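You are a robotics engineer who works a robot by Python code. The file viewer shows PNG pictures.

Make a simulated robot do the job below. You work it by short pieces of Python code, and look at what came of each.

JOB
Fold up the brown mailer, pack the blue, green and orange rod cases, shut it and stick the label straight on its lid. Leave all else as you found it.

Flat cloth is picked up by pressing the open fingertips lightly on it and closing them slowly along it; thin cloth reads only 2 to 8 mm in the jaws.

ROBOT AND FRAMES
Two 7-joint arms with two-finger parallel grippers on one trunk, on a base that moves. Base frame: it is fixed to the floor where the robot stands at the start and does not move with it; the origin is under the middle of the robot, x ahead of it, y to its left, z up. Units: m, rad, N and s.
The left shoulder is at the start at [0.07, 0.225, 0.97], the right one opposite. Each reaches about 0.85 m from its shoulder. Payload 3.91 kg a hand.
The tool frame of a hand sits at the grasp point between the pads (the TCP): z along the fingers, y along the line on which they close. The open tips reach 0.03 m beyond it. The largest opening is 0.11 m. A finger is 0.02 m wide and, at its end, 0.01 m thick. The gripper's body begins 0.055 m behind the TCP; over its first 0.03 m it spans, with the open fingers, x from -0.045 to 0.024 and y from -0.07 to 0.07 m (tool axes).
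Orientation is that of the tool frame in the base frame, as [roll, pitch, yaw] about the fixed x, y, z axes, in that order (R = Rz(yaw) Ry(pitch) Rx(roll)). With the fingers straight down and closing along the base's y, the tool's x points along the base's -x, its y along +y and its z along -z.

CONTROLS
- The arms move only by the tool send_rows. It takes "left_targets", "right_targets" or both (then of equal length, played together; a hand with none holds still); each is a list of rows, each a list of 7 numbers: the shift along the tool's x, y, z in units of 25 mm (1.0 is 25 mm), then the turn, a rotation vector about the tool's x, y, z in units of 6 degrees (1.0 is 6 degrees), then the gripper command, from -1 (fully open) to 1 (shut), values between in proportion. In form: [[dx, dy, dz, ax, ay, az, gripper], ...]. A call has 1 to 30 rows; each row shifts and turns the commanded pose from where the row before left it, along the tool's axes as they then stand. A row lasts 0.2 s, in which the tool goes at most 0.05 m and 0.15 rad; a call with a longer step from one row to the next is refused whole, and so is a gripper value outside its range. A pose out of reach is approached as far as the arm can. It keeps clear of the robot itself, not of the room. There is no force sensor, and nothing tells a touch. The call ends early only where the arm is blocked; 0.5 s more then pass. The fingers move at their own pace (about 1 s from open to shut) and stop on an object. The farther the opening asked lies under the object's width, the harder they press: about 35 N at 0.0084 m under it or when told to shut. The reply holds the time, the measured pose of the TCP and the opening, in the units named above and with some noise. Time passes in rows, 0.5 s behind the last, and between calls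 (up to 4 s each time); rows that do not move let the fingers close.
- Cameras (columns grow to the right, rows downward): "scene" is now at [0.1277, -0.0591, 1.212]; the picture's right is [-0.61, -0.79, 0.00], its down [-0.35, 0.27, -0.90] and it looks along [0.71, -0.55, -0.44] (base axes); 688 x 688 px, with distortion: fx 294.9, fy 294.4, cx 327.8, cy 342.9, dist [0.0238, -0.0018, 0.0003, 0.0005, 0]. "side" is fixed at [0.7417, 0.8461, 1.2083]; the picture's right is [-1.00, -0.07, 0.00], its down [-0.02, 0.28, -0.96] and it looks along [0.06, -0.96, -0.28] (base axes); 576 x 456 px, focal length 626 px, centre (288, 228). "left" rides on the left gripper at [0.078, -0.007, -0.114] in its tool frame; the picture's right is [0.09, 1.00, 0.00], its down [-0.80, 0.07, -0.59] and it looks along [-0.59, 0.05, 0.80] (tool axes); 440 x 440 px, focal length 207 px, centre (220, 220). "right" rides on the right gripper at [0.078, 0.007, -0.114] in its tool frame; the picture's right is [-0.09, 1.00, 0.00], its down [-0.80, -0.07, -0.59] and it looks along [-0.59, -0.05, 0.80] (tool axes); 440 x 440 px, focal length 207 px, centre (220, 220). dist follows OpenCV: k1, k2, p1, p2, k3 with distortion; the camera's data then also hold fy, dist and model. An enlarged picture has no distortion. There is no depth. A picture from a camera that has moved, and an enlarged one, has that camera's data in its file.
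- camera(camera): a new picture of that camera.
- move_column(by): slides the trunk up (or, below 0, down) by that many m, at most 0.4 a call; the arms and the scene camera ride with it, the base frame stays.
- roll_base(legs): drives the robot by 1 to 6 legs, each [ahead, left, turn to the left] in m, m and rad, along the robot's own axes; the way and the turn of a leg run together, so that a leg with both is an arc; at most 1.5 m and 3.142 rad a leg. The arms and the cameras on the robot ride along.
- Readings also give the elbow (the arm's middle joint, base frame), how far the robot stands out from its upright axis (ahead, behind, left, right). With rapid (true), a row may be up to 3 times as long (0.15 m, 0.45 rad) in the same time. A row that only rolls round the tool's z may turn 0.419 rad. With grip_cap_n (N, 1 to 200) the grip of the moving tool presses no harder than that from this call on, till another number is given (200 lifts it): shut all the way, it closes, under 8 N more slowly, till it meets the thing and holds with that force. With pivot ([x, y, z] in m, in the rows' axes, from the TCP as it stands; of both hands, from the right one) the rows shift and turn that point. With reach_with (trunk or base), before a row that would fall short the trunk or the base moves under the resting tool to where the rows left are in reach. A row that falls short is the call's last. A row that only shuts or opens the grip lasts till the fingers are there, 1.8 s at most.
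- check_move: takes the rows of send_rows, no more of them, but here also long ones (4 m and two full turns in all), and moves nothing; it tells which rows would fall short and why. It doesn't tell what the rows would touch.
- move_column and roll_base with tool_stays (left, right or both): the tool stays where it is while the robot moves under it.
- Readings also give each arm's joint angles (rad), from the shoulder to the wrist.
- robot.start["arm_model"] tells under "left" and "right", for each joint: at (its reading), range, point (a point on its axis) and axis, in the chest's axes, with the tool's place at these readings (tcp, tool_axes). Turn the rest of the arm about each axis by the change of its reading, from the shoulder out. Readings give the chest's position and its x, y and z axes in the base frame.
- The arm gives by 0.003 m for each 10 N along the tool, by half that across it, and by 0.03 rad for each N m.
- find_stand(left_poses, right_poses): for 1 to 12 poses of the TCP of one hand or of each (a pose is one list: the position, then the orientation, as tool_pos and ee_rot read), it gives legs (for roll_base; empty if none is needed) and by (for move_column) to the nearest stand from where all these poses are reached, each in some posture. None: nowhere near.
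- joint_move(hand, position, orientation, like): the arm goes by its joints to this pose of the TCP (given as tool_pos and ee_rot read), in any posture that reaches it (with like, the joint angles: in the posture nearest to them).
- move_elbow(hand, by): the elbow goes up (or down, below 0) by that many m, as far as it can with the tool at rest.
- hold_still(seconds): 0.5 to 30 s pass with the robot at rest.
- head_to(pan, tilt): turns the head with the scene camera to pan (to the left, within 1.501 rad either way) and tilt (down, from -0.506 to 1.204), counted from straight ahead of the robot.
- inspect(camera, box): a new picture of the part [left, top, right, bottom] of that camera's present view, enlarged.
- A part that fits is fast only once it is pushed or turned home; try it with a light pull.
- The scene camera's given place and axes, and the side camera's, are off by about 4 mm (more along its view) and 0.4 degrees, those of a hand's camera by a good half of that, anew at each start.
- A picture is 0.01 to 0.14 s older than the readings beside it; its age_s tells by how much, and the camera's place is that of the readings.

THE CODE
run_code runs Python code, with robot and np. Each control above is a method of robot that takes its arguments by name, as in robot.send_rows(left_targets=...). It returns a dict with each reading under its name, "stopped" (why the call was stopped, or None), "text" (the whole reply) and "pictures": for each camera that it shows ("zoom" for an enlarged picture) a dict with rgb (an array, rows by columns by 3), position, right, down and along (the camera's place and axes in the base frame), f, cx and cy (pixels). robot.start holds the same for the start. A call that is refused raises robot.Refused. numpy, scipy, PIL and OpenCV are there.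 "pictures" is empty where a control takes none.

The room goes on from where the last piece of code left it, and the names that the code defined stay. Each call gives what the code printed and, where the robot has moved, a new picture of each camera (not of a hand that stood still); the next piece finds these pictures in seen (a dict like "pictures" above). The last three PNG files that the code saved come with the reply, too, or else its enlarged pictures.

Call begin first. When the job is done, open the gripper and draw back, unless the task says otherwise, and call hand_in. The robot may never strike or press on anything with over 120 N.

Request:
begin()

```text
The code runs in /workdir/runs/start0.
time_s: 0.0
left_tool_pos: [0.5114, -0.0049, 1.0022]
left_ee_rot: [3.142, 0.002, 3.141]
left_opening: 0.11
left_joint angles: [2.546, -0.223, -2.37, 1.016, -1.466, 1.306, 2.44]
left_elbow: [0.2456, 0.1458, 1.2023]
right_tool_pos: [0.3841, -0.3836, 0.9918]
right_ee_rot: [3.14, 0.0, 3.141]
right_opening: 0.1101
right_joint angles: [0.037, 2.559, 0.175, 1.794, -1.464, 1.002, 1.929]
right_elbow: [0.0794, -0.387, 1.2234]
trunk travel left (down, up): [-0.465, 0.475]
robot x, y, heading: [0.0035, -0.0009, -0.002]
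stands out: [0.564, 0.265, 0.289, 0.463]
chest position: [0.0026, -0.0021, 0.9693]
chest axes: [[1.0, 0.0, -0.0034], [0.0, 1.0, 0.0018], [0.0034, -0.0018, 1.0]]
head pan, tilt: [-0.658, 0.449]
at 0 s; pictures: scene, right, left, side
```

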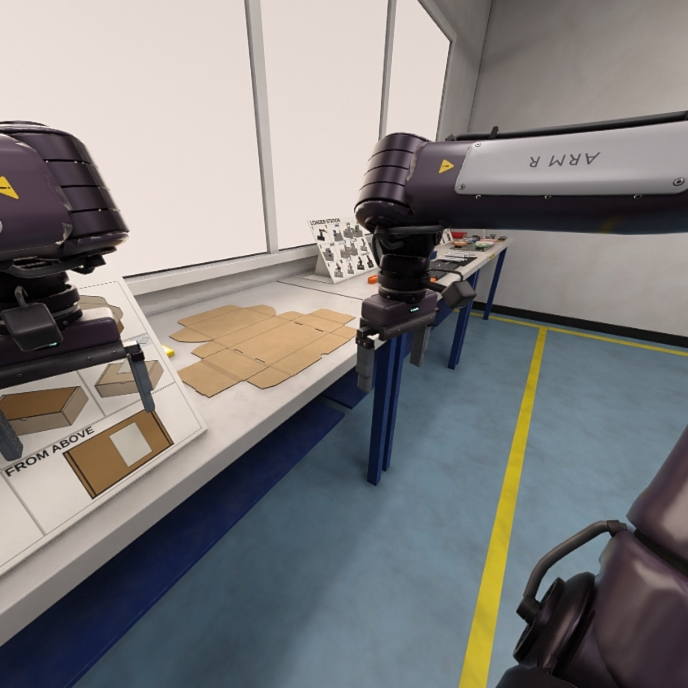

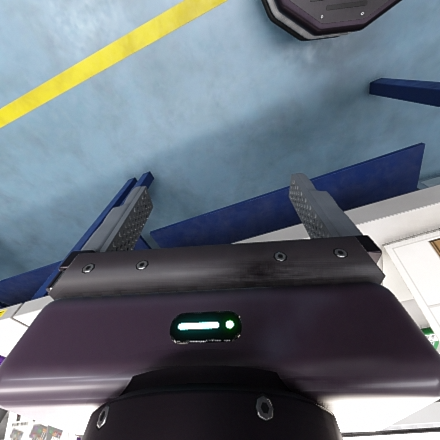

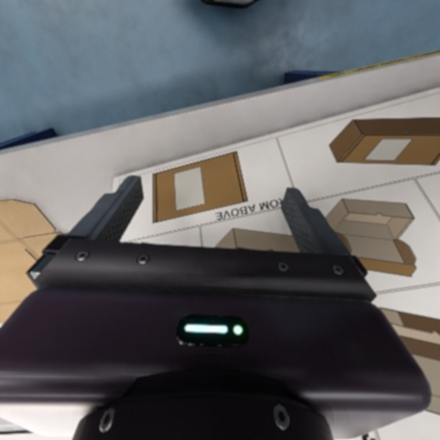

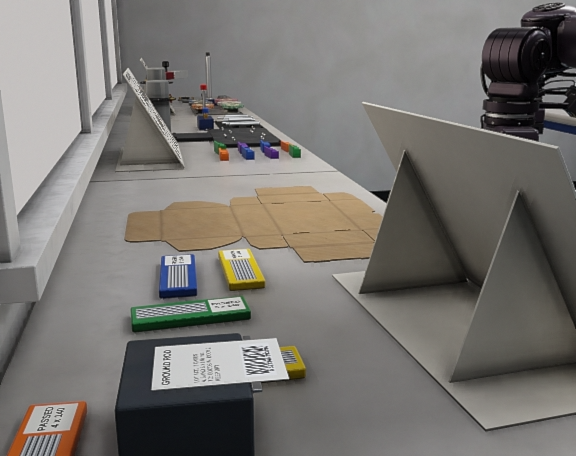

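```python
print(robot.start.keys())
print(robot.start['text'])
print(robot.start['arm_model'])
for k,v in robot.start['pictures'].items():
    print(k,{a:b for a,b in v.items() if a!='rgb'})
r=robot.inspect(camera='side',box=[0,150,400,456])
print(r['text'])
import os
print(os.getcwd(), os.listdir('.'))
```

```text
dict_keys(['stopped', 'text', 'time_s', 'left_tool_pos', 'left_ee_rot', 'left_opening', 'left_joint angles', 'left_elbow', 'right_tool_pos', 'right_ee_rot', 'right_opening', 'right_joint angles', 'right_elbow', 'trunk travel left (down, up)', 'robot x, y, heading', 'stands out', 'chest position', 'chest axes', 'head pan, tilt', 'pictures', 'arm_model'])
time_s: 0.0
left_tool_pos: [0.5114, -0.0049, 1.0022]
left_ee_rot: [3.142, 0.002, 3.141]
left_opening: 0.11
left_joint angles: [2.546, -0.223, -2.37, 1.016, -1.466, 1.306, 2.44]
left_elbow: [0.2456, 0.1458, 1.2023]
right_tool_pos: [0.3841, -0.3836, 0.9918]
right_ee_rot: [3.14, 0.0, 3.141]
right_opening: 0.1101
right_joint angles: [0.037, 2.559, 0.175, 1.794, -1.464, 1.002, 1.929]
right_elbow: [0.0794, -0.387, 1.2234]
trunk travel left (down, up): [-0.465, 0.475]
robot x, y, heading: [0.0035, -0.0009, -0.002]
stands out: [0.564, 0.265, 0.289, 0.463]
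chest position: [0.0026, -0.0021, 0.9693]
chest axes: [[1.0, 0.0, -0.0034], [0.0, 1.0, 0.0018], [0.0034, -0.0018, 1.0]]
head pan, tilt: [-0.658, 0.449]
{'left': {'at': [2.54678, -0.2234, -2.36946, 1.01648, -1.46625, 1.30551, 2.44032], 'range': [[-1.15192, 2.96706], [-0.40143, 2.56563], [-2.56563, 2.56563], [0.03491, 2.51327], [-1.46608, 1.46608], [-2.00713, 2.00713], [-3.00197, 3.00197]], 'point': [[0.0667, 0.1568, 0.0001], [0.0667, 0.2268, 0.0], [0.1156, 0.207, 0.0729], [0.24, 0.1471, 0.2325], [0.4487, -0.0475, 0.2457], [0.5041, -0.0009, 0.2263], [0.5044, -0.001, 0.1713]], 'axis': [[0.0, -1.0, 0.0018], [-0.8302, 0.001, 0.5575], [-0.5437, 0.22, -0.8099], [0.6676, 0.6982, -0.2585], [-0.1946, -0.1715, -0.9658], [-0.645, 0.7642, -0.0058], [-0.006, 0.0025, 1.0]], 'slides': [False, False, False, False, False, False, False], 'tcp': [0.5052, -0.0014, 0.0363], 'tool_axes': [[-1.0, 0.0002, -0.006], [0.0003, 1.0, -0.0025], [0.006, -0.0025, -1.0]]}, 'right': {'at': [0.03752, 2.559, 0.17523, 1.79385, -1.46363, 1.00217, 1.92841], 'range': [[-1.15192, 2.96706], [-0.40143, 2.56563], [-2.56563, 2.56563], [0.03491, 2.51327], [-1.46608, 1.46608], [-2.00713, 2.00713], [-3.00197, 3.00197]], 'point': [[0.0667, -0.1532, 0.0007], [0.0667, -0.2232, 0.0008], [0.0636, -0.2726, 0.076], [0.076, -0.3849, 0.2541], [0.3542, -0.3199, 0.2561], [0.3766, -0.3791, 0.216], [0.3769, -0.3792, 0.161]], 'axis': [[0.0, -1.0, 0.0018], [-0.9992, -0.0001, -0.0409], [-0.0342, -0.5487, 0.8353], [-0.1963, 0.8232, 0.5327], [0.1835, -0.5029, 0.8447], [0.9367, 0.3502, 0.005], [0.006, -0.0018, -1.0]], 'slides': [False, False, False, False, False, False, False], 'tcp': [0.3777, -0.3795, 0.026], 'tool_axes': [[-1.0, -0.0001, -0.006], [0.0, 1.0, -0.0018], [0.006, -0.0018, -1.0]]}}
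scene {'position': array([ 0.1277, -0.0591,  1.212 ]), 'right': array([-6.120e-01, -7.909e-01,  6.000e-04]), 'down': array([-0.3465,  0.2674, -0.8992]), 'along': array([ 0.7109, -0.5505, -0.4376]), 'f': 294.9, 'cx': 327.8, 'cy': 342.9, 'fy': 294.4, 'dist': array([ 0.0238, -0.0018,  0.0003,  0.0005,  0.    ]), 'model': 'radial', 'age_s': 0.041}
right {'position': array([ 0.3066, -0.3778,  1.1068]), 'right': array([0.0886, 0.996 , 0.0011]), 'down': array([ 0.8023, -0.072 ,  0.5927]), 'along': array([ 0.5904, -0.0516, -0.8055]), 'f': 207.1, 'cx': 220.0, 'cy': 220.0, 'age_s': 0.047}
left {'position': array([ 0.4339, -0.0105,  1.1165]), 'right': array([-0.0891,  0.996 ,  0.0016]), 'down': array([0.8007, 0.0707, 0.5949]), 'along': array([ 0.5924,  0.0542, -0.8039]), 'f': 207.1, 'cx': 220.0, 'cy': 220.0, 'age_s': 0.026}
side {'position': array([0.7417, 0.8461, 1.2083]), 'right': array([-0.9978, -0.0669,  0.    ]), 'down': array([-0.0189,  0.2822, -0.9592]), 'along': array([ 0.0642, -0.957 , -0.2828]), 'f': 626.4, 'cx': 288.0, 'cy': 228.0, 'age_s': 0.116}
1.44 times; it has an f, cx and cy of its own
/workdir/runs/start0 ['now.json', '.link', '.new', '.mark', '.shown', 'printed.txt', 'pics']
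at 0 s; pictures: 002_zoom.png
```

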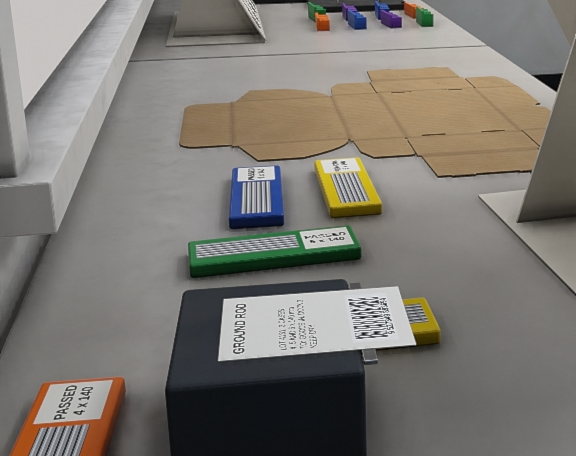

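```python
import numpy as np, cv2, math
from scipy.spatial.transform import Rotation as Rot
from PIL import Image
np.set_printoptions(precision=4,suppress=True,linewidth=150)
ST={}
def upd(r):
    for k,v in r.items():
        if k not in('pictures','text','stopped'): ST[k]=v
    return r
upd(robot.start)
def pose(h):
    return np.array(ST[h+'_tool_pos'],float), Rot.from_euler('xyz',ST[h+'_ee_rot']).as_matrix()
def ray(pic,u,v):
    if 'dist' in pic and pic.get('dist') is not None and np.any(np.array(pic['dist'])!=0):
        K=np.array([[pic['f'],0,pic['cx']],[0,pic.get('fy',pic['f']),pic['cy']],[0,0,1]])
        x,y=cv2.undistortPoints(np.array([[[u,v]]],float),K,np.array(pic['dist'],float))[0,0]
    else:
        x=(u-pic['cx'])/pic['f']; y=(v-pic['cy'])/pic.get('fy',pic['f'])
    d=np.array(pic['along'])+x*np.array(pic['right'])+y*np.array(pic['down'])
    return np.array(pic['position']),d/np.linalg.norm(d)
def onz(pic,u,v,z):
    o,d=ray(pic,u,v); return o+d*(z-o[2])/d[2]
def proj(pic,P):
    P=np.atleast_2d(np.array(P,float))-np.array(pic['position'])
    c=np.stack([P@pic['right'],P@pic['down'],P@pic['along']],1)
    x=c[:,0]/c[:,2]; y=c[:,1]/c[:,2]
    if pic.get('dist') is not None:
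        k1,k2,p1,p2,k3=pic['dist']; r2=x*x+y*y
        s=1+k1*r2+k2*r2*r2+k3*r2**3
        x,y=x*s+2*p1*x*y+p2*(r2+2*x*x), y*s+p1*(r2+2*y*y)+2*p2*x*y
    return np.stack([pic['cx']+pic['f']*x,pic['cy']+pic.get('fy',pic['f'])*y],1)
def tri(*obs):
    A=np.zeros((3,3));b=np.zeros(3);rs=[]
    for pic,u,v in obs:
        o,d=ray(pic,u,v);M=np.eye(3)-np.outer(d,d);A+=M;b+=M@o;rs.append((o,M))
    P=np.linalg.solve(A,b)
    return P,[round(float(np.linalg.norm(M@(P-o))),4) for o,M in rs]
def cam(c):
    r=robot.camera(camera=c); return r['pictures'][c]
def zoom(c,box):
    r=robot.inspect(camera=c,box=[int(b) for b in box]); return r['pictures']['zoom']
def save(pic,name,s=1):
    im=pic['rgb'] if isinstance(pic,dict) else pic
    if s!=1: im=cv2.resize(im,None,fx=s,fy=s,interpolation=cv2.INTER_CUBIC)
    Image.fromarray(im).save(name)
r=upd(robot.move_column(by=0.25)); print(r['text'])
r=upd(robot.head_to(pan=0.1,tilt=0.8)); print(r['text'])
```

```text
time_s: 3.6
left_tool_pos: [0.5141, -0.0052, 1.2522]
left_ee_rot: [3.14, 0.0, 3.141]
left_opening: 0.11
left_joint angles: [2.553, -0.234, -2.388, 1.011, -1.466, 1.326, 2.431]
left_elbow: [0.2406, 0.1437, 1.4499]
right_tool_pos: [0.3832, -0.3834, 1.2423]
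right_ee_rot: [3.138, -0.002, 3.141]
right_opening: 0.1101
right_joint angles: [0.04, 2.566, 0.173, 1.791, -1.468, 1.011, 1.922]
right_elbow: [0.0794, -0.3879, 1.4726]
trunk travel left (down, up): [-0.715, 0.225]
robot x, y, heading: [0.0035, -0.0009, -0.002]
stands out: [0.565, 0.265, 0.289, 0.462]
chest position: [0.0037, -0.0018, 1.2166]
chest axes: [[1.0, 0.0, -0.0036], [0.0, 1.0, 0.002], [0.0036, -0.002, 1.0]]
head pan, tilt: [-0.658, 0.449]
time_s: 5.1
left_tool_pos: [0.5137, -0.0049, 1.2526]
left_ee_rot: [3.142, 0.0, 3.141]
left_opening: 0.11
left_joint angles: [2.553, -0.234, -2.388, 1.011, -1.466, 1.326, 2.431]
left_elbow: [0.2416, 0.1418, 1.45]
right_tool_pos: [0.3836, -0.3833, 1.2427]
right_ee_rot: [3.138, -0.002, 3.141]
right_opening: 0.1101
right_joint angles: [0.038, 2.566, 0.173, 1.787, -1.468, 1.011, 1.92]
right_elbow: [0.0799, -0.3868, 1.47]
trunk travel left (down, up): [-0.715, 0.225]
robot x, y, heading: [0.0035, -0.0009, -0.002]
stands out: [0.565, 0.265, 0.289, 0.462]
chest position: [0.0036, -0.0016, 1.2167]
chest axes: [[1.0, 0.0, -0.0034], [0.0, 1.0, 0.0018], [0.0034, -0.0018, 1.0]]
head pan, tilt: [0.099, 0.799]
at 5 s; pictures: scene, right, left, side
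```

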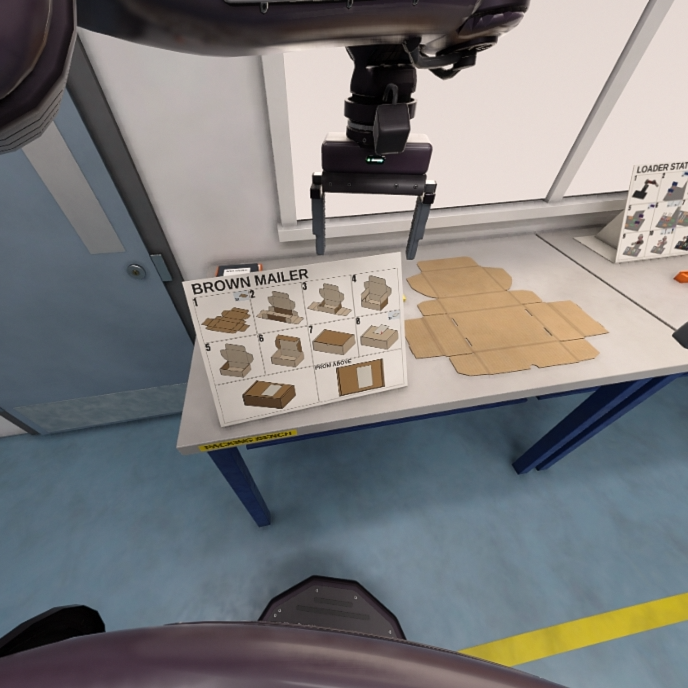

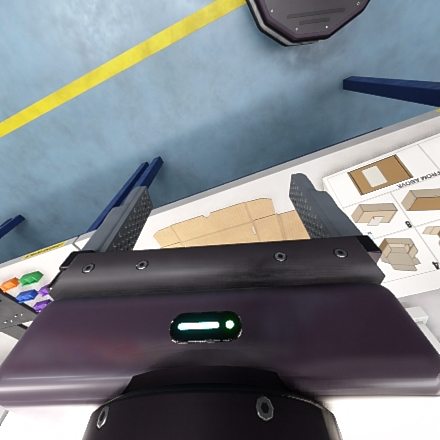

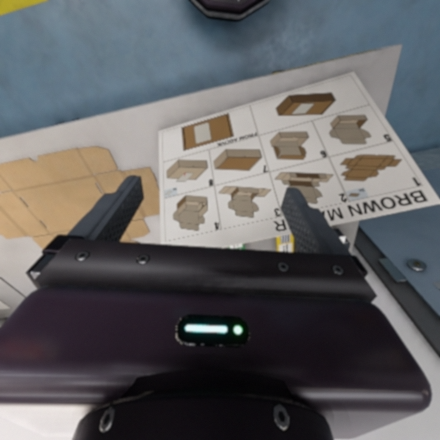

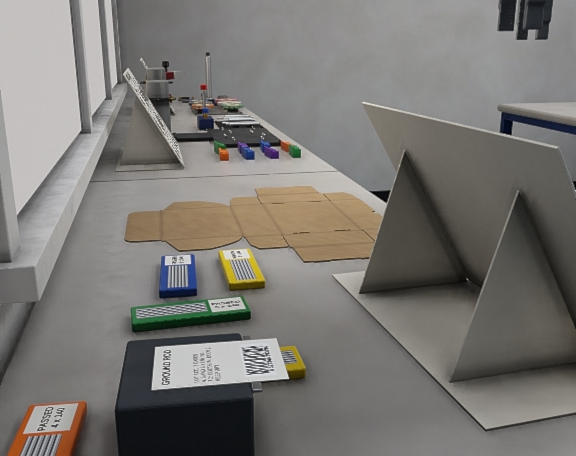

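```python
z1=zoom('scene',[180,240,420,440]); save(z1,'a.png',1.5)
z2=zoom('scene',[190,275,305,390]); save(z2,'b.png',1.5)
z3=zoom('scene',[295,262,410,377]); save(z3,'c.png',1.5)
S0=seen
```

```text
at 5 s; pictures: a.png, b.png, c.png
```

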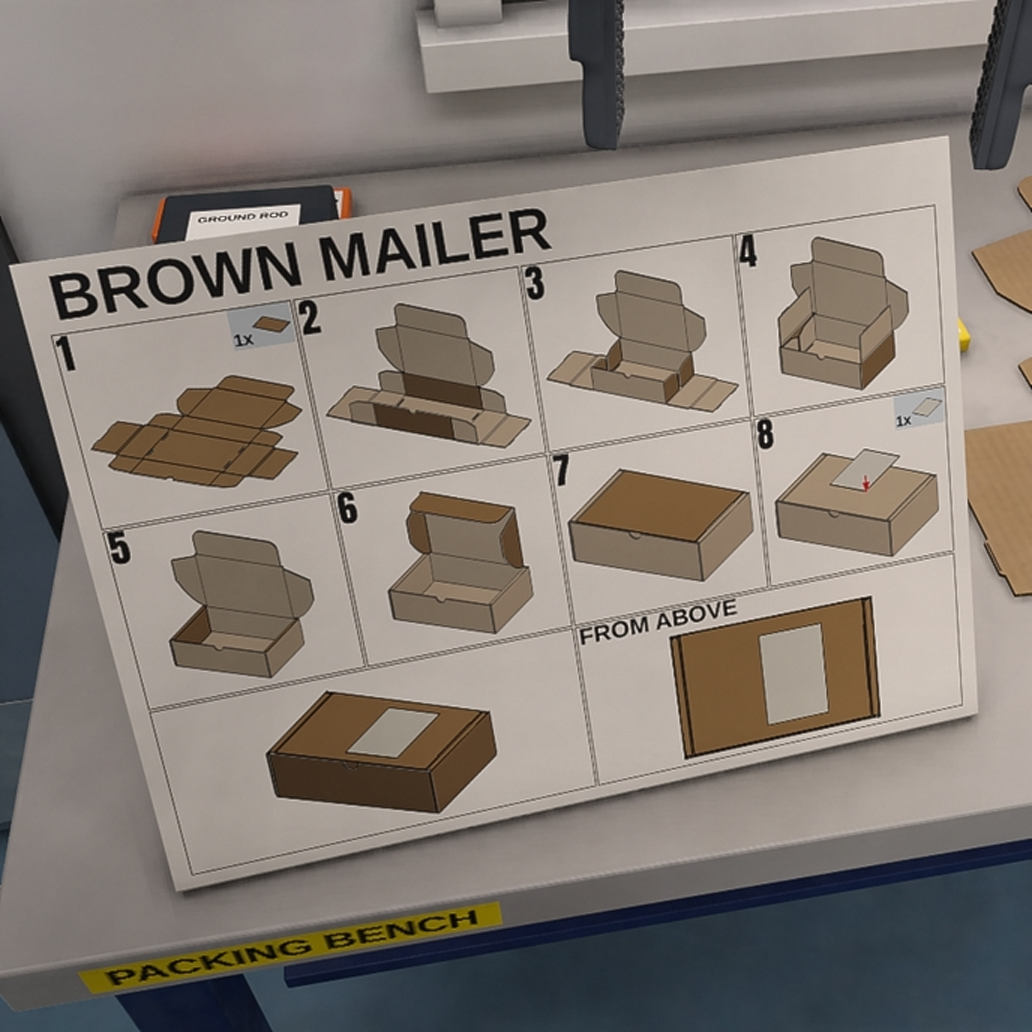

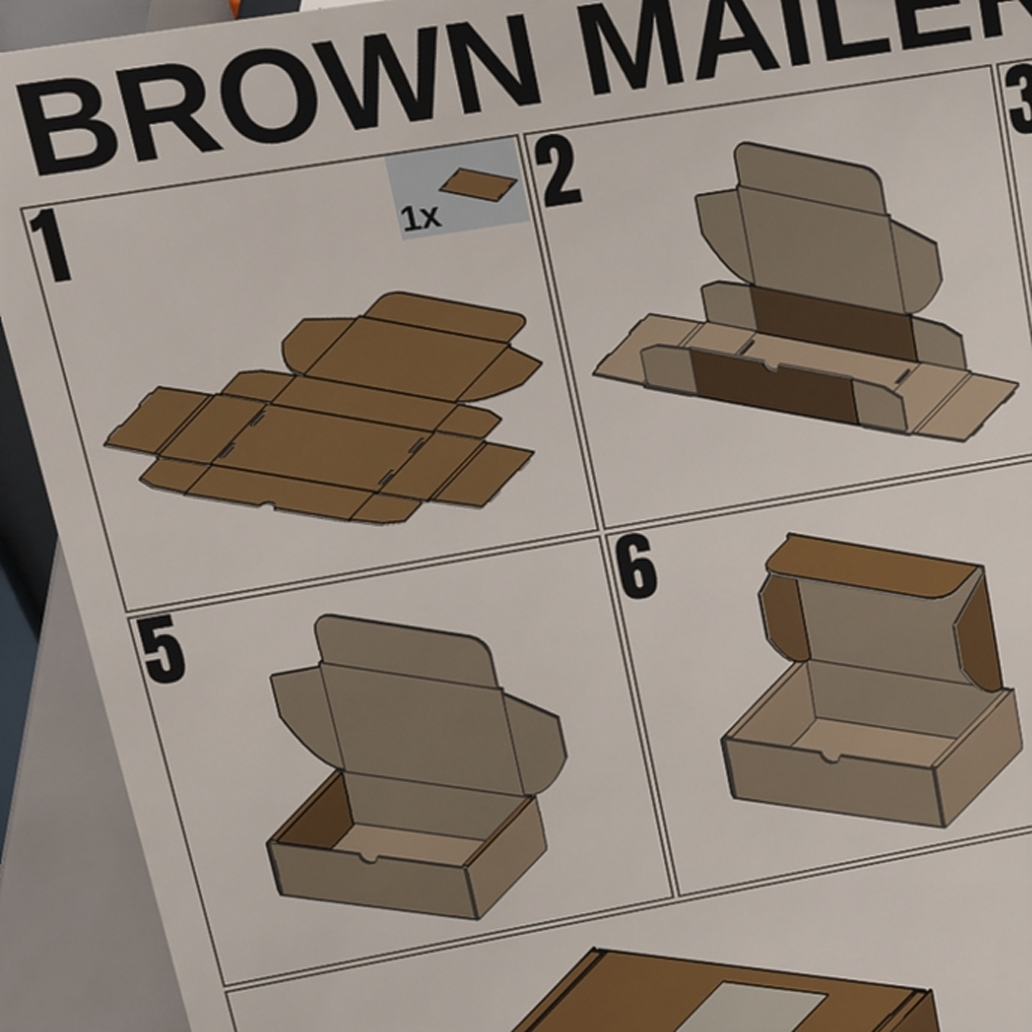

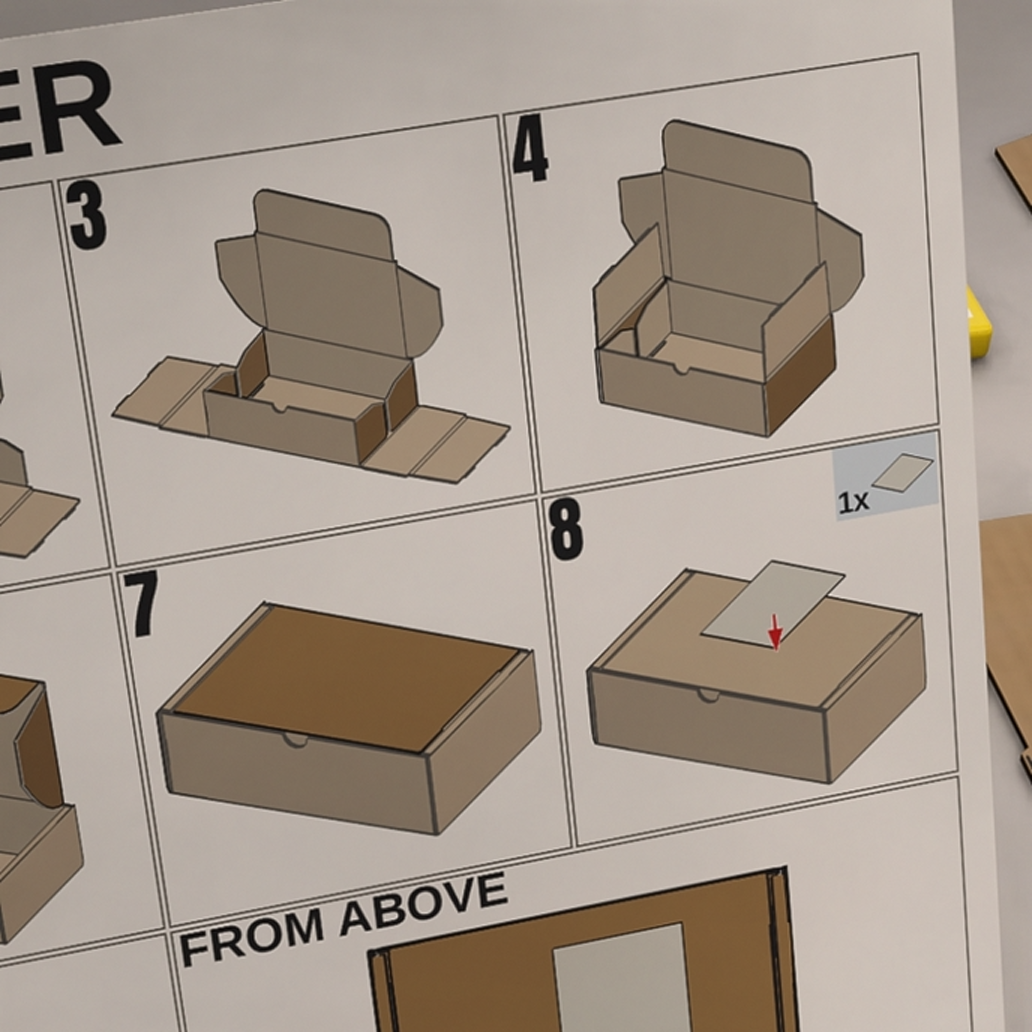

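```python
z1=zoom('scene',[310,340,410,410]); save(z1,'a.png',1.3)
z2=zoom('scene',[395,220,615,400]); save(z2,'b.png',1.5)
z3=zoom('side',[110,170,400,280]); save(z3,'c.png',2)
print(z2['rgb'].shape,z3['rgb'].shape)
```

```text
(688, 688, 3) (456, 576, 3)
at 5 s; pictures: a.png, b.png, c.png
```

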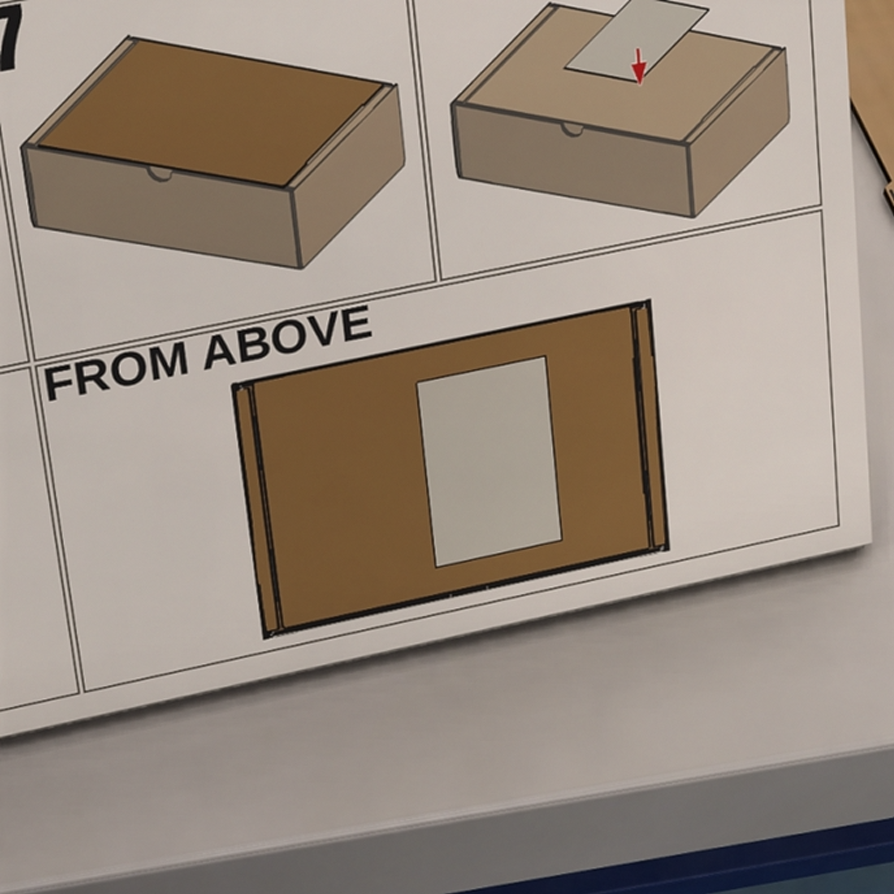

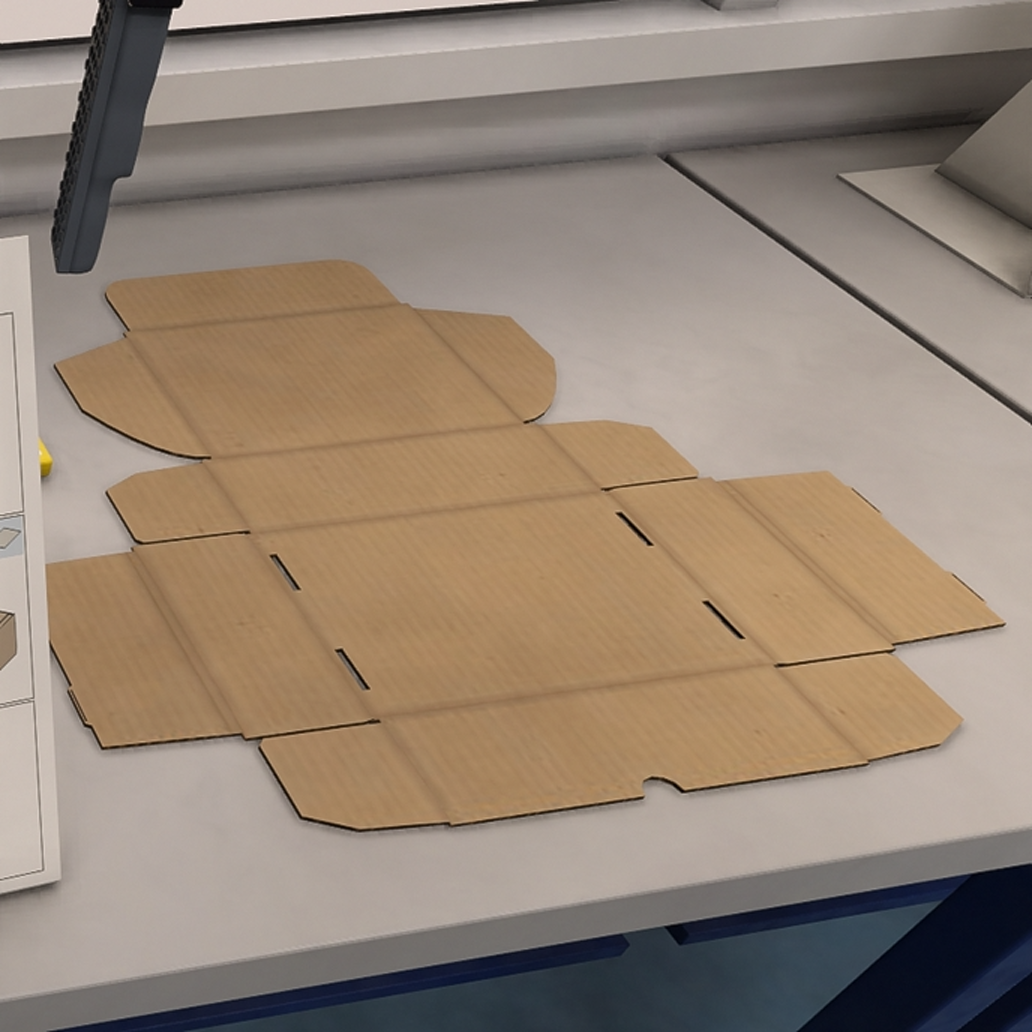

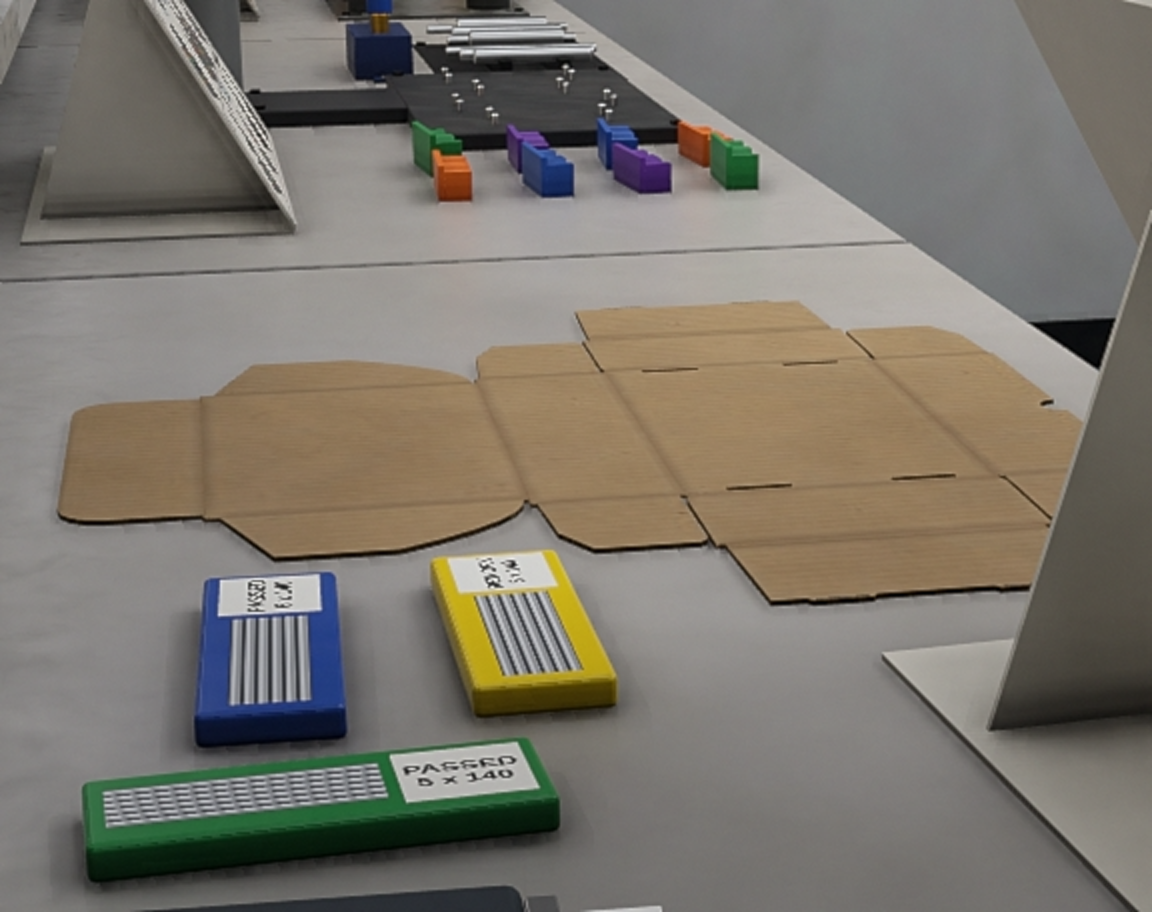

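```python
pts={'BL':((250,533),(685,497)),'BR':((603,490),(602,372)),'FL':((378,721),(1002,477)),'FR':((777,665),(875,358)),'HL':((210,458),(527,502)),'HR':((525,422),(476,382)),'innerRB':((829,472),(575,312)),'innerRF':((1004,624),(800,302)),'dustL':((54,365),(275,557))}
for k,(a,b) in pts.items():
    print(k,tri((z2,a[0]/1.5,a[1]/1.5),(z3,b[0]/2,b[1]/2)))
zS=z2;zD=z3
```

```text
BL (array([ 0.8281, -0.274 ,  0.8641]), [0.0015, 0.0015])
BR (array([ 0.8915, -0.5016,  0.8656]), [0.0006, 0.0006])
FL (array([ 0.6772, -0.3142,  0.8646]), [0.0011, 0.0011])
FR (array([ 0.739 , -0.5415,  0.8668]), [0.0012, 0.0012])
HL (array([ 0.9015, -0.2617,  0.864 ]), [0.0016, 0.0016])
HR (array([ 0.9587, -0.4742,  0.8662]), [0.0012, 0.0012])
innerRB (array([ 0.9243, -0.6509,  0.8655]), [0.0005, 0.0005])
innerRF (array([ 0.7861, -0.6839,  0.8667]), [0.0007, 0.0007])
dustL (array([ 0.9995, -0.1707,  0.8644]), [0.0009, 0.0009])
at 5 s; pictures: none, as the robot has not moved
```

```python
sc=S0['scene']; sd=S0['side']
ZT=0.862
for n,(u,v) in {'cornerFL':(177,447),'edge1':(400,411),'edge2':(640,370),'seam_back':(537,234),'boardBL':(221,427),'boardBR':(407,387)}.items():
    print(n,onz(sc,u,v,ZT))
for n,(u,v) in {'edge_a':(0,1001),'edge_b':(1031,832),'seam_back':(662,157),'seam2':(1031,422),'back_a':(200,200)}.items():
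    print(n,onz(zS,u/1.5,v/1.5,ZT))
for n,(u,v) in {'blue':(177,272),'yel':(240,266),'green':(190,309),'orange':(45,430),'boardfoot1':(333,274),'boardfoot2':(487,430),'yel2':(292,358)}.items():
    print(n,onz(sd,u,v,ZT+0.015))
print('board top', tri((sc,401,252),(sd,363,102)), tri((sc,181,281),(sd,558,148)))
```

```text
cornerFL [0.3657 0.3299 0.862 ]
edge1 [ 0.49   -0.1161  0.862 ]
edge2 [ 0.6629 -0.6915  0.862 ]
seam_back [ 1.3734 -0.7216  0.862 ]
boardBL [0.4154 0.2586 0.862 ]
boardBR [ 0.5559 -0.1368  0.862 ]
edge_a [ 0.489  -0.1049  0.862 ]
edge_b [ 0.6361 -0.6226  0.862 ]
seam_back [ 1.3696 -0.7129  0.862 ]
seam2 [ 0.9993 -0.8139  0.862 ]
back_a [ 1.2559 -0.3102  0.862 ]
blue [ 0.9685 -0.0293  0.877 ]
yel [ 0.8772 -0.0621  0.877 ]
green [0.9191 0.105  0.877 ]
orange [0.9908 0.3761 0.877 ]
boardfoot1 [ 0.7334 -0.0365  0.877 ]
boardfoot2 [0.5969 0.3497 0.877 ]
yel2 [0.7788 0.2281 0.877 ]
board top (array([ 0.6947, -0.0868,  1.1263]), [0.0001, 0.0001]) (array([0.5525, 0.3105, 1.1254]), [0.0016, 0.0016])
at 5 s; pictures: none, as the robot has not moved
```

```python
r=upd(robot.roll_base(legs=[[0,0,0.283],[0.08,-0.68,0]])); print(r['text'])
r=upd(robot.head_to(pan=0.0,tilt=0.9))
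```

```text
time_s: 10.4
left_tool_pos: [0.7563, -0.4851, 1.2522]
left_ee_rot: [3.141, -0.003, -2.861]
left_opening: 0.11
left_joint angles: [2.555, -0.23, -2.386, 1.012, -1.466, 1.326, 2.429]
left_elbow: [0.4535, -0.4181, 1.4519]
right_tool_pos: [0.7387, -0.884, 1.2422]
right_ee_rot: [-3.14, -0.001, -2.862]
right_opening: 0.1101
right_joint angles: [0.038, 2.567, 0.176, 1.791, -1.468, 1.011, 1.922]
right_elbow: [0.4481, -0.9724, 1.4721]
trunk travel left (down, up): [-0.713, 0.227]
robot x, y, heading: [0.261, -0.6292, 0.279]
stands out: [0.565, 0.265, 0.291, 0.459]
chest position: [0.2684, -0.6246, 1.2175]
chest axes: [[0.9607, 0.2775, -0.0035], [-0.2775, 0.9607, 0.0003], [0.0034, 0.0007, 1.0]]
head pan, tilt: [0.099, 0.799]
at 12 s; pictures: scene, right, left, side
```

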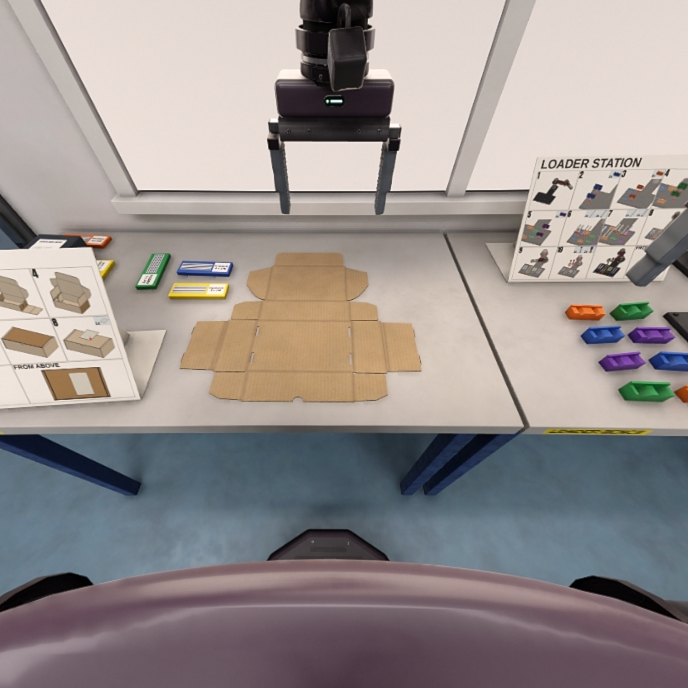

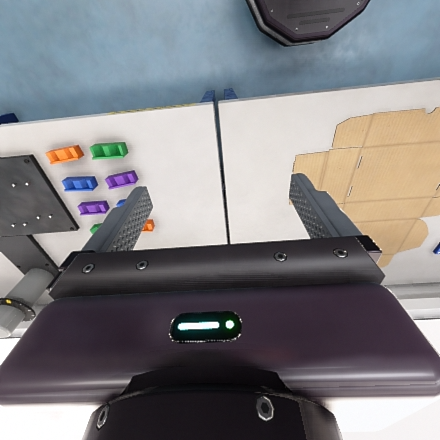

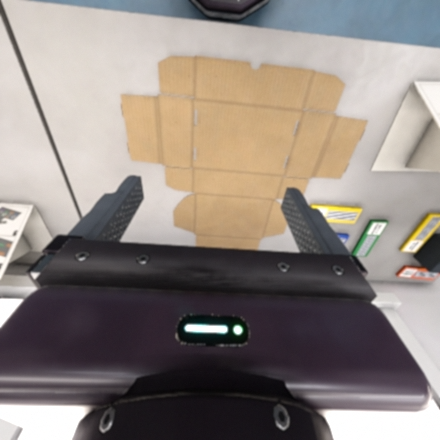

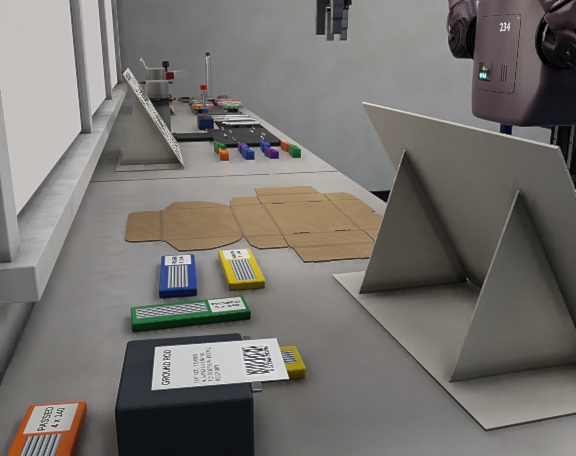

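```python
TH=0.281
RT=Rot.from_euler('z',TH).as_matrix()
OT=RT@np.array([0.4386,-0.68,0.862])
def W(p): return np.array(p,float)@RT.T+OT
def T(p): return (np.array(p,float)-OT)@RT
def tp(pic):
    q=dict(pic); q['position']=T(pic['position'])
    for k in('right','down','along'): q[k]=RT.T@np.array(pic[k])
    return q
def camT(c): return tp(cam(c))
def zoomT(c,box): return tp(zoom(c,box))
def ortho(pic,xr,yr,z,res=0.0006,grid=0.05):
    # picture: up = +X, left = +Y
    xs=np.arange(xr[1],xr[0],-res); ys=np.arange(yr[1],yr[0],-res)
    Y,X=np.meshgrid(ys,xs)
    uv=proj(pic,np.stack([X.ravel(),Y.ravel(),np.full(X.size,z)],1)).astype(np.float32)
    im=cv2.remap(pic['rgb'],uv[:,0].reshape(X.shape)-0.5,uv[:,1].reshape(X.shape)-0.5,cv2.INTER_CUBIC).copy()
    if grid:
        for x in np.arange(math.ceil(xr[0]/grid)*grid,xr[1],grid):
            i=int(round((xr[1]-x)/res)); cv2.putText(im,'%.2f'%x,(2,i-2),0,0.4,(255,0,0),1)
            for y in np.arange(math.ceil(yr[0]/grid)*grid,yr[1],grid):
                j=int(round((yr[1]-y)/res)); cv2.drawMarker(im,(j,i),(255,0,0),cv2.MARKER_CROSS,7,1)
        for y in np.arange(math.ceil(yr[0]/grid)*grid,yr[1],grid):
            j=int(round((yr[1]-y)/res)); cv2.putText(im,'%.2f'%y,(j-14,12),0,0.4,(255,0,0),1)
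    return im
zs=zoomT('scene',[170,200,430,460]); 
save(ortho(zs,(-0.02,0.62),(-0.25,0.39),0.003,res=0.0005),'a.png')
zl=zoomT('left',[110,10,380,280])
save(ortho(zl,(-0.02,0.62),(-0.25,0.39),0.003,res=0.0005),'b.png')
print(T(ST['chest position']),zs['position'])
```

```text
[-0.3553  0.004   0.3554] [-0.2278  0.0041  0.5589]
at 12 s; pictures: a.png, b.png
```

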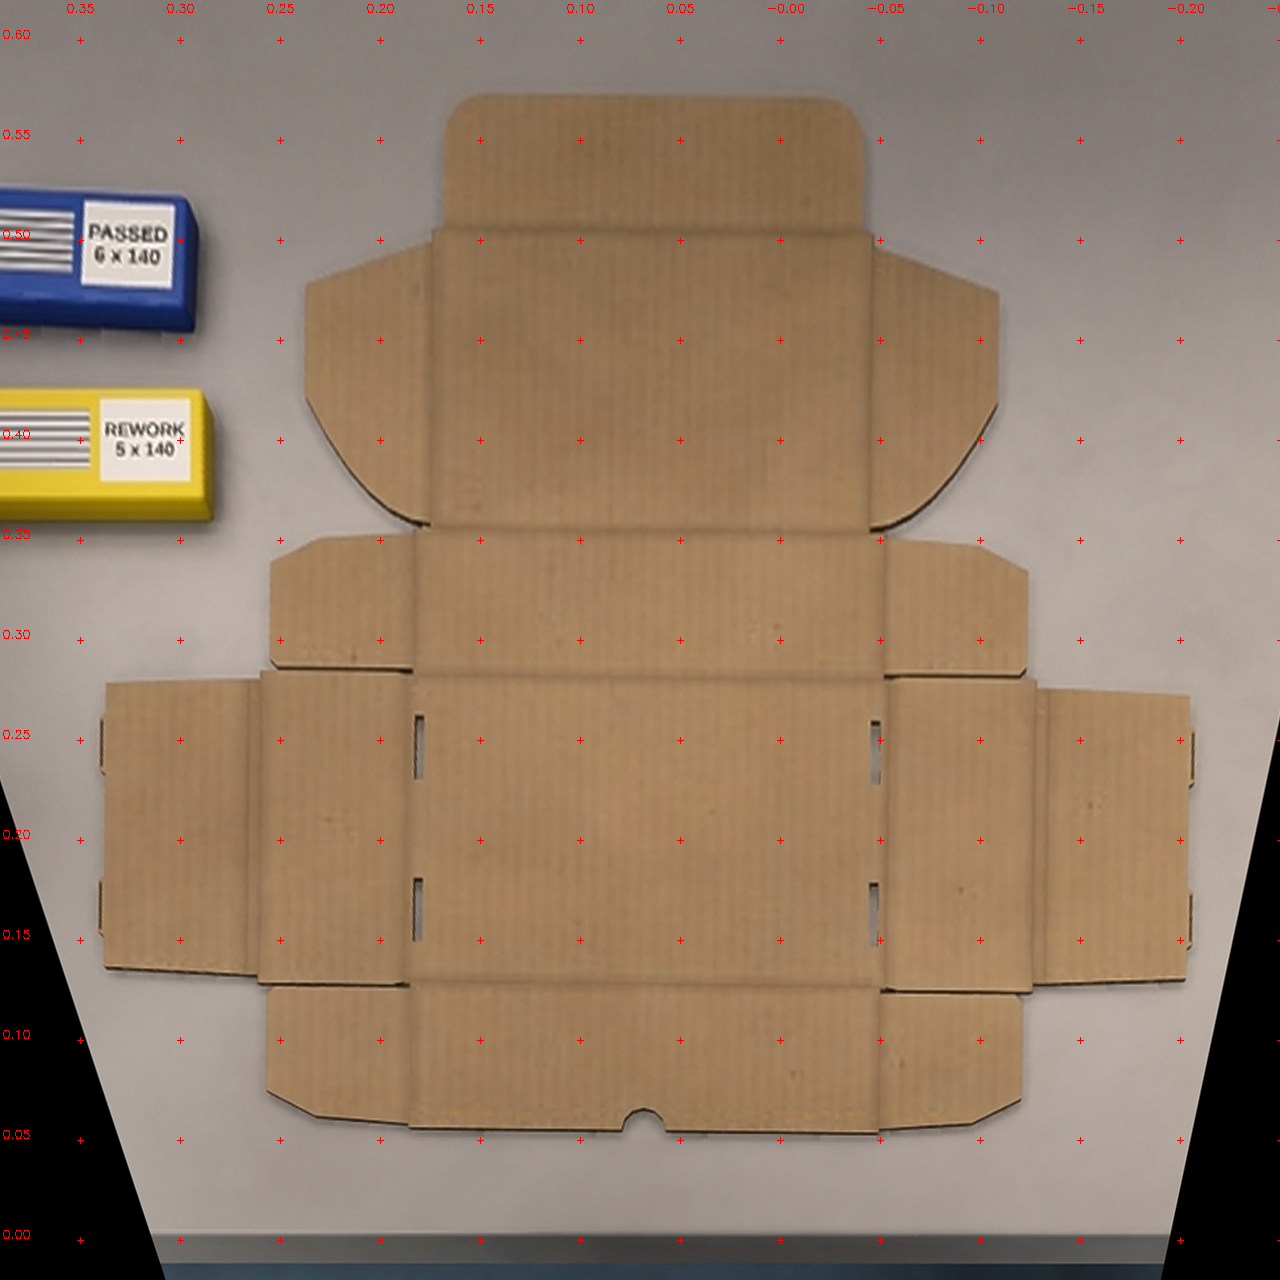

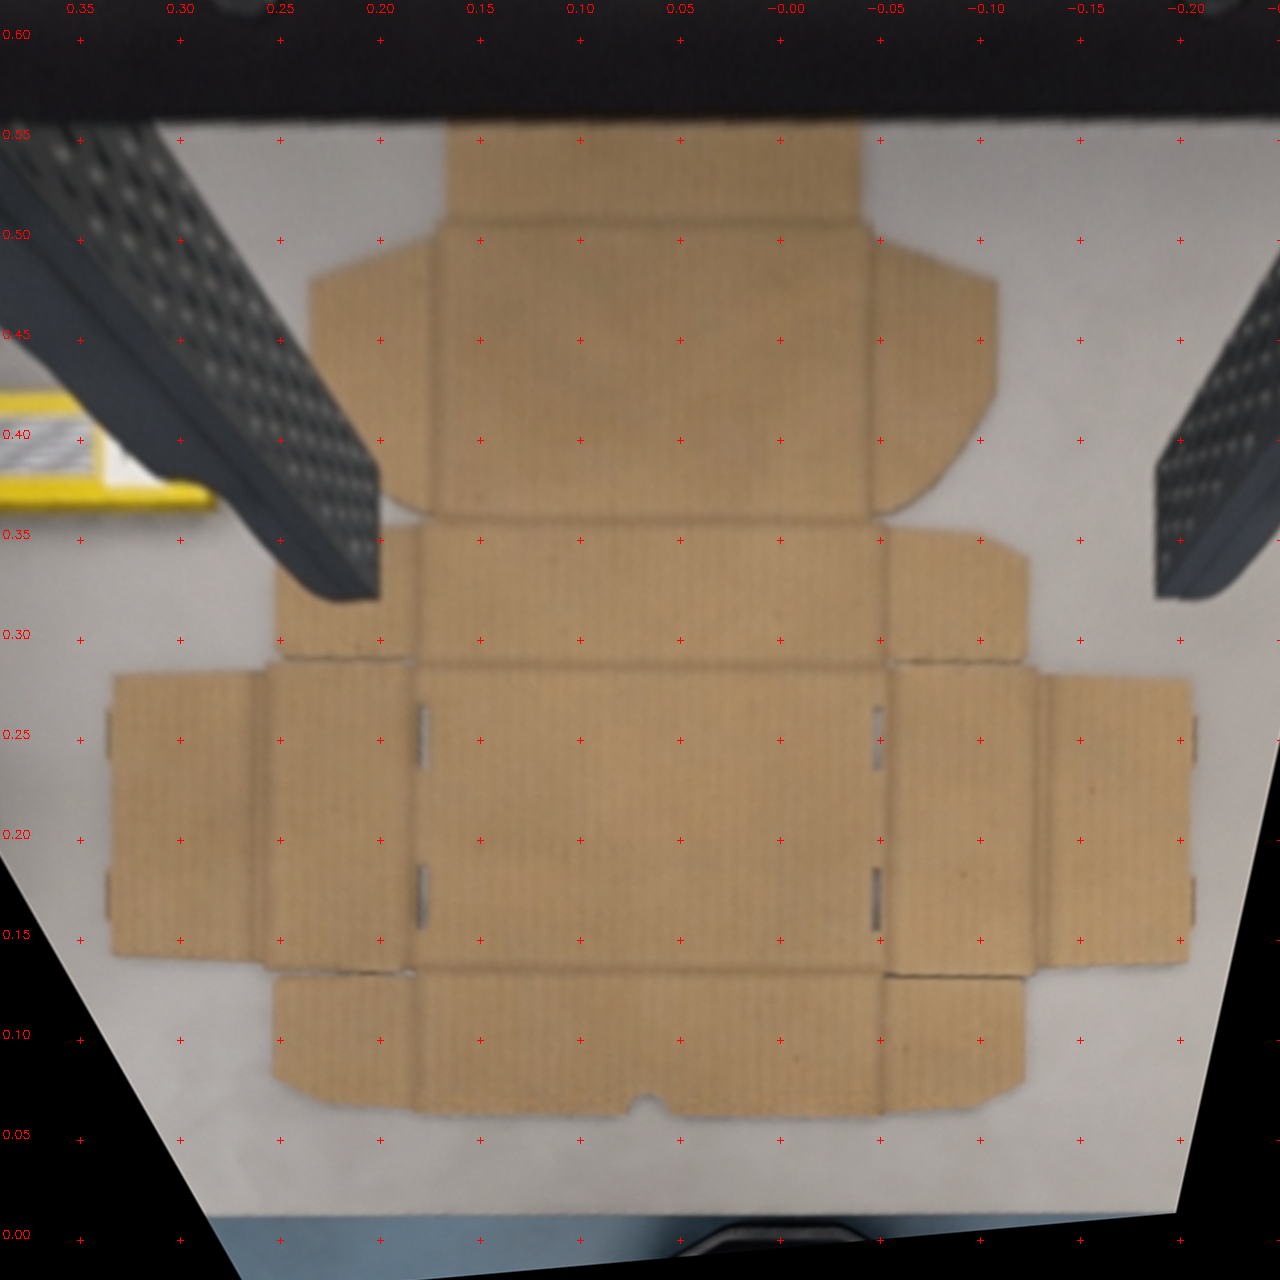

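```python
AM=robot.start['arm_model']
def fk_chest(h,q,allpts=False):
    m=AM[h]; R=np.eye(3); t=np.zeros(3); pts=[];axs=[]
    for i in range(7):
        p=R@np.array(m['point'][i])+t; a=R@np.array(m['axis'][i]); a/=np.linalg.norm(a)
        pts.append(p);axs.append(a)
        Ri=Rot.from_rotvec(a*(q[i]-m['at'][i])).as_matrix()
        R=Ri@R; t=Ri@(t-p)+p
    P=R@np.array(m['tcp'])+t; Rt=R@np.array(m['tool_axes']).T
    return (P,Rt,np.array(pts),np.array(axs)) if allpts else (P,Rt)
def chestT():
    return T(ST['chest position']), RT.T@np.array(ST['chest axes']).T
def fkT(h,q,ch=None):
    c,C=ch or chestT(); P,R,pts,axs=fk_chest(h,q,True)
    return c+C@P,C@R,c+pts@C.T,axs@C.T
def poseT(h):
    p,R=pose(h); return T(p),RT.T@R
for h in('left','right'):
    P,R,pts,_=fkT(h,ST[h+'_joint angles']); print(h,P,poseT(h)[0]); print(R,poseT(h)[1]); print(pts)
zz=zoomT('scene',[225,0,445,220]); save(zz,'a.png',1.4)
print(fk_chest('left',np.zeros(7),True)); print(fk_chest('right',np.zeros(7),True))
```

```text
left [0.1495 0.0027 0.3918] [0.1533 0.0004 0.3902]
[[-1.     -0.0005 -0.0003]
 [-0.0006  1.      0.    ]
 [ 0.0002  0.0001 -1.    ]] [[-1.      0.0004 -0.003 ]
 [ 0.0004  1.      0.0016]
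 [ 0.003   0.0016 -1.    ]]
[[-0.2886  0.1608  0.3556]
 [-0.2886  0.2308  0.3556]
 [-0.24    0.2099  0.4284]
 [-0.1162  0.1478  0.5876]
 [ 0.0944 -0.0448  0.5998]
 [ 0.1496  0.0027  0.5818]
 [ 0.1495  0.0027  0.5268]]
right [ 0.0218 -0.3753  0.3814] [ 0.0259 -0.3767  0.3795]
[[-1.     -0.      0.0005]
 [-0.0001  1.      0.0016]
 [-0.0006  0.0017 -1.    ]] [[-1.     -0.0006 -0.002 ]
 [-0.0006  1.      0.0036]
 [ 0.002   0.0036 -1.    ]]
[[-0.2886 -0.1492  0.3556]
 [-0.2886 -0.2192  0.3555]
 [-0.2915 -0.2682  0.431 ]
 [-0.2786 -0.3797  0.6096]
 [-0.0001 -0.316   0.6113]
 [ 0.0217 -0.3756  0.5714]
 [ 0.0217 -0.3755  0.5164]]
(array([ 0.0696,  0.2253, -0.85  ]), array([[-1.    ,  0.    ,  0.0034],
       [-0.0001,  1.    , -0.0016],
       [-0.0034, -0.0016, -1.    ]]), array([[ 0.0667,  0.1568,  0.0001],
       [ 0.0667,  0.2268, -0.    ],
       [ 0.0671,  0.2266, -0.09  ],
       [ 0.0878,  0.2263, -0.3   ],
       [ 0.0688,  0.2258, -0.5851],
       [ 0.069 ,  0.2257, -0.66  ],
       [ 0.0692,  0.2255, -0.715 ]]), array([[ 0.    , -1.    ,  0.0018],
       [ 1.    ,  0.    ,  0.0035],
       [-0.0034,  0.0017,  1.    ],
       [-0.    , -1.    ,  0.0017],
       [ 1.    , -0.    ,  0.0034],
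       [ 0.    , -1.    ,  0.0016],
       [-0.0034,  0.0016,  1.    ]]))
(array([ 0.0695, -0.2248, -0.8491]), array([[-1.    ,  0.0001,  0.0034],
       [-0.    ,  1.    , -0.0019],
       [-0.0034, -0.0019, -1.    ]]), array([[ 0.0667, -0.1532,  0.0007],
       [ 0.0667, -0.2232,  0.0008],
       [ 0.067 , -0.2234, -0.0892],
       [ 0.0877, -0.2237, -0.2991],
       [ 0.0686, -0.2242, -0.5842],
       [ 0.0688, -0.2244, -0.6591],
       [ 0.069 , -0.2245, -0.7141]]), array([[ 0.    , -1.    ,  0.0018],
       [-1.    , -0.    , -0.0034],
       [ 0.0033, -0.0018, -1.    ],
       [ 0.0001, -1.    ,  0.0018],
       [-1.    , -0.0001, -0.0034],
       [ 0.0001, -1.    ,  0.0019],
       [ 0.0034, -0.0019, -1.    ]]))
at 12 s; pictures: a.png
```

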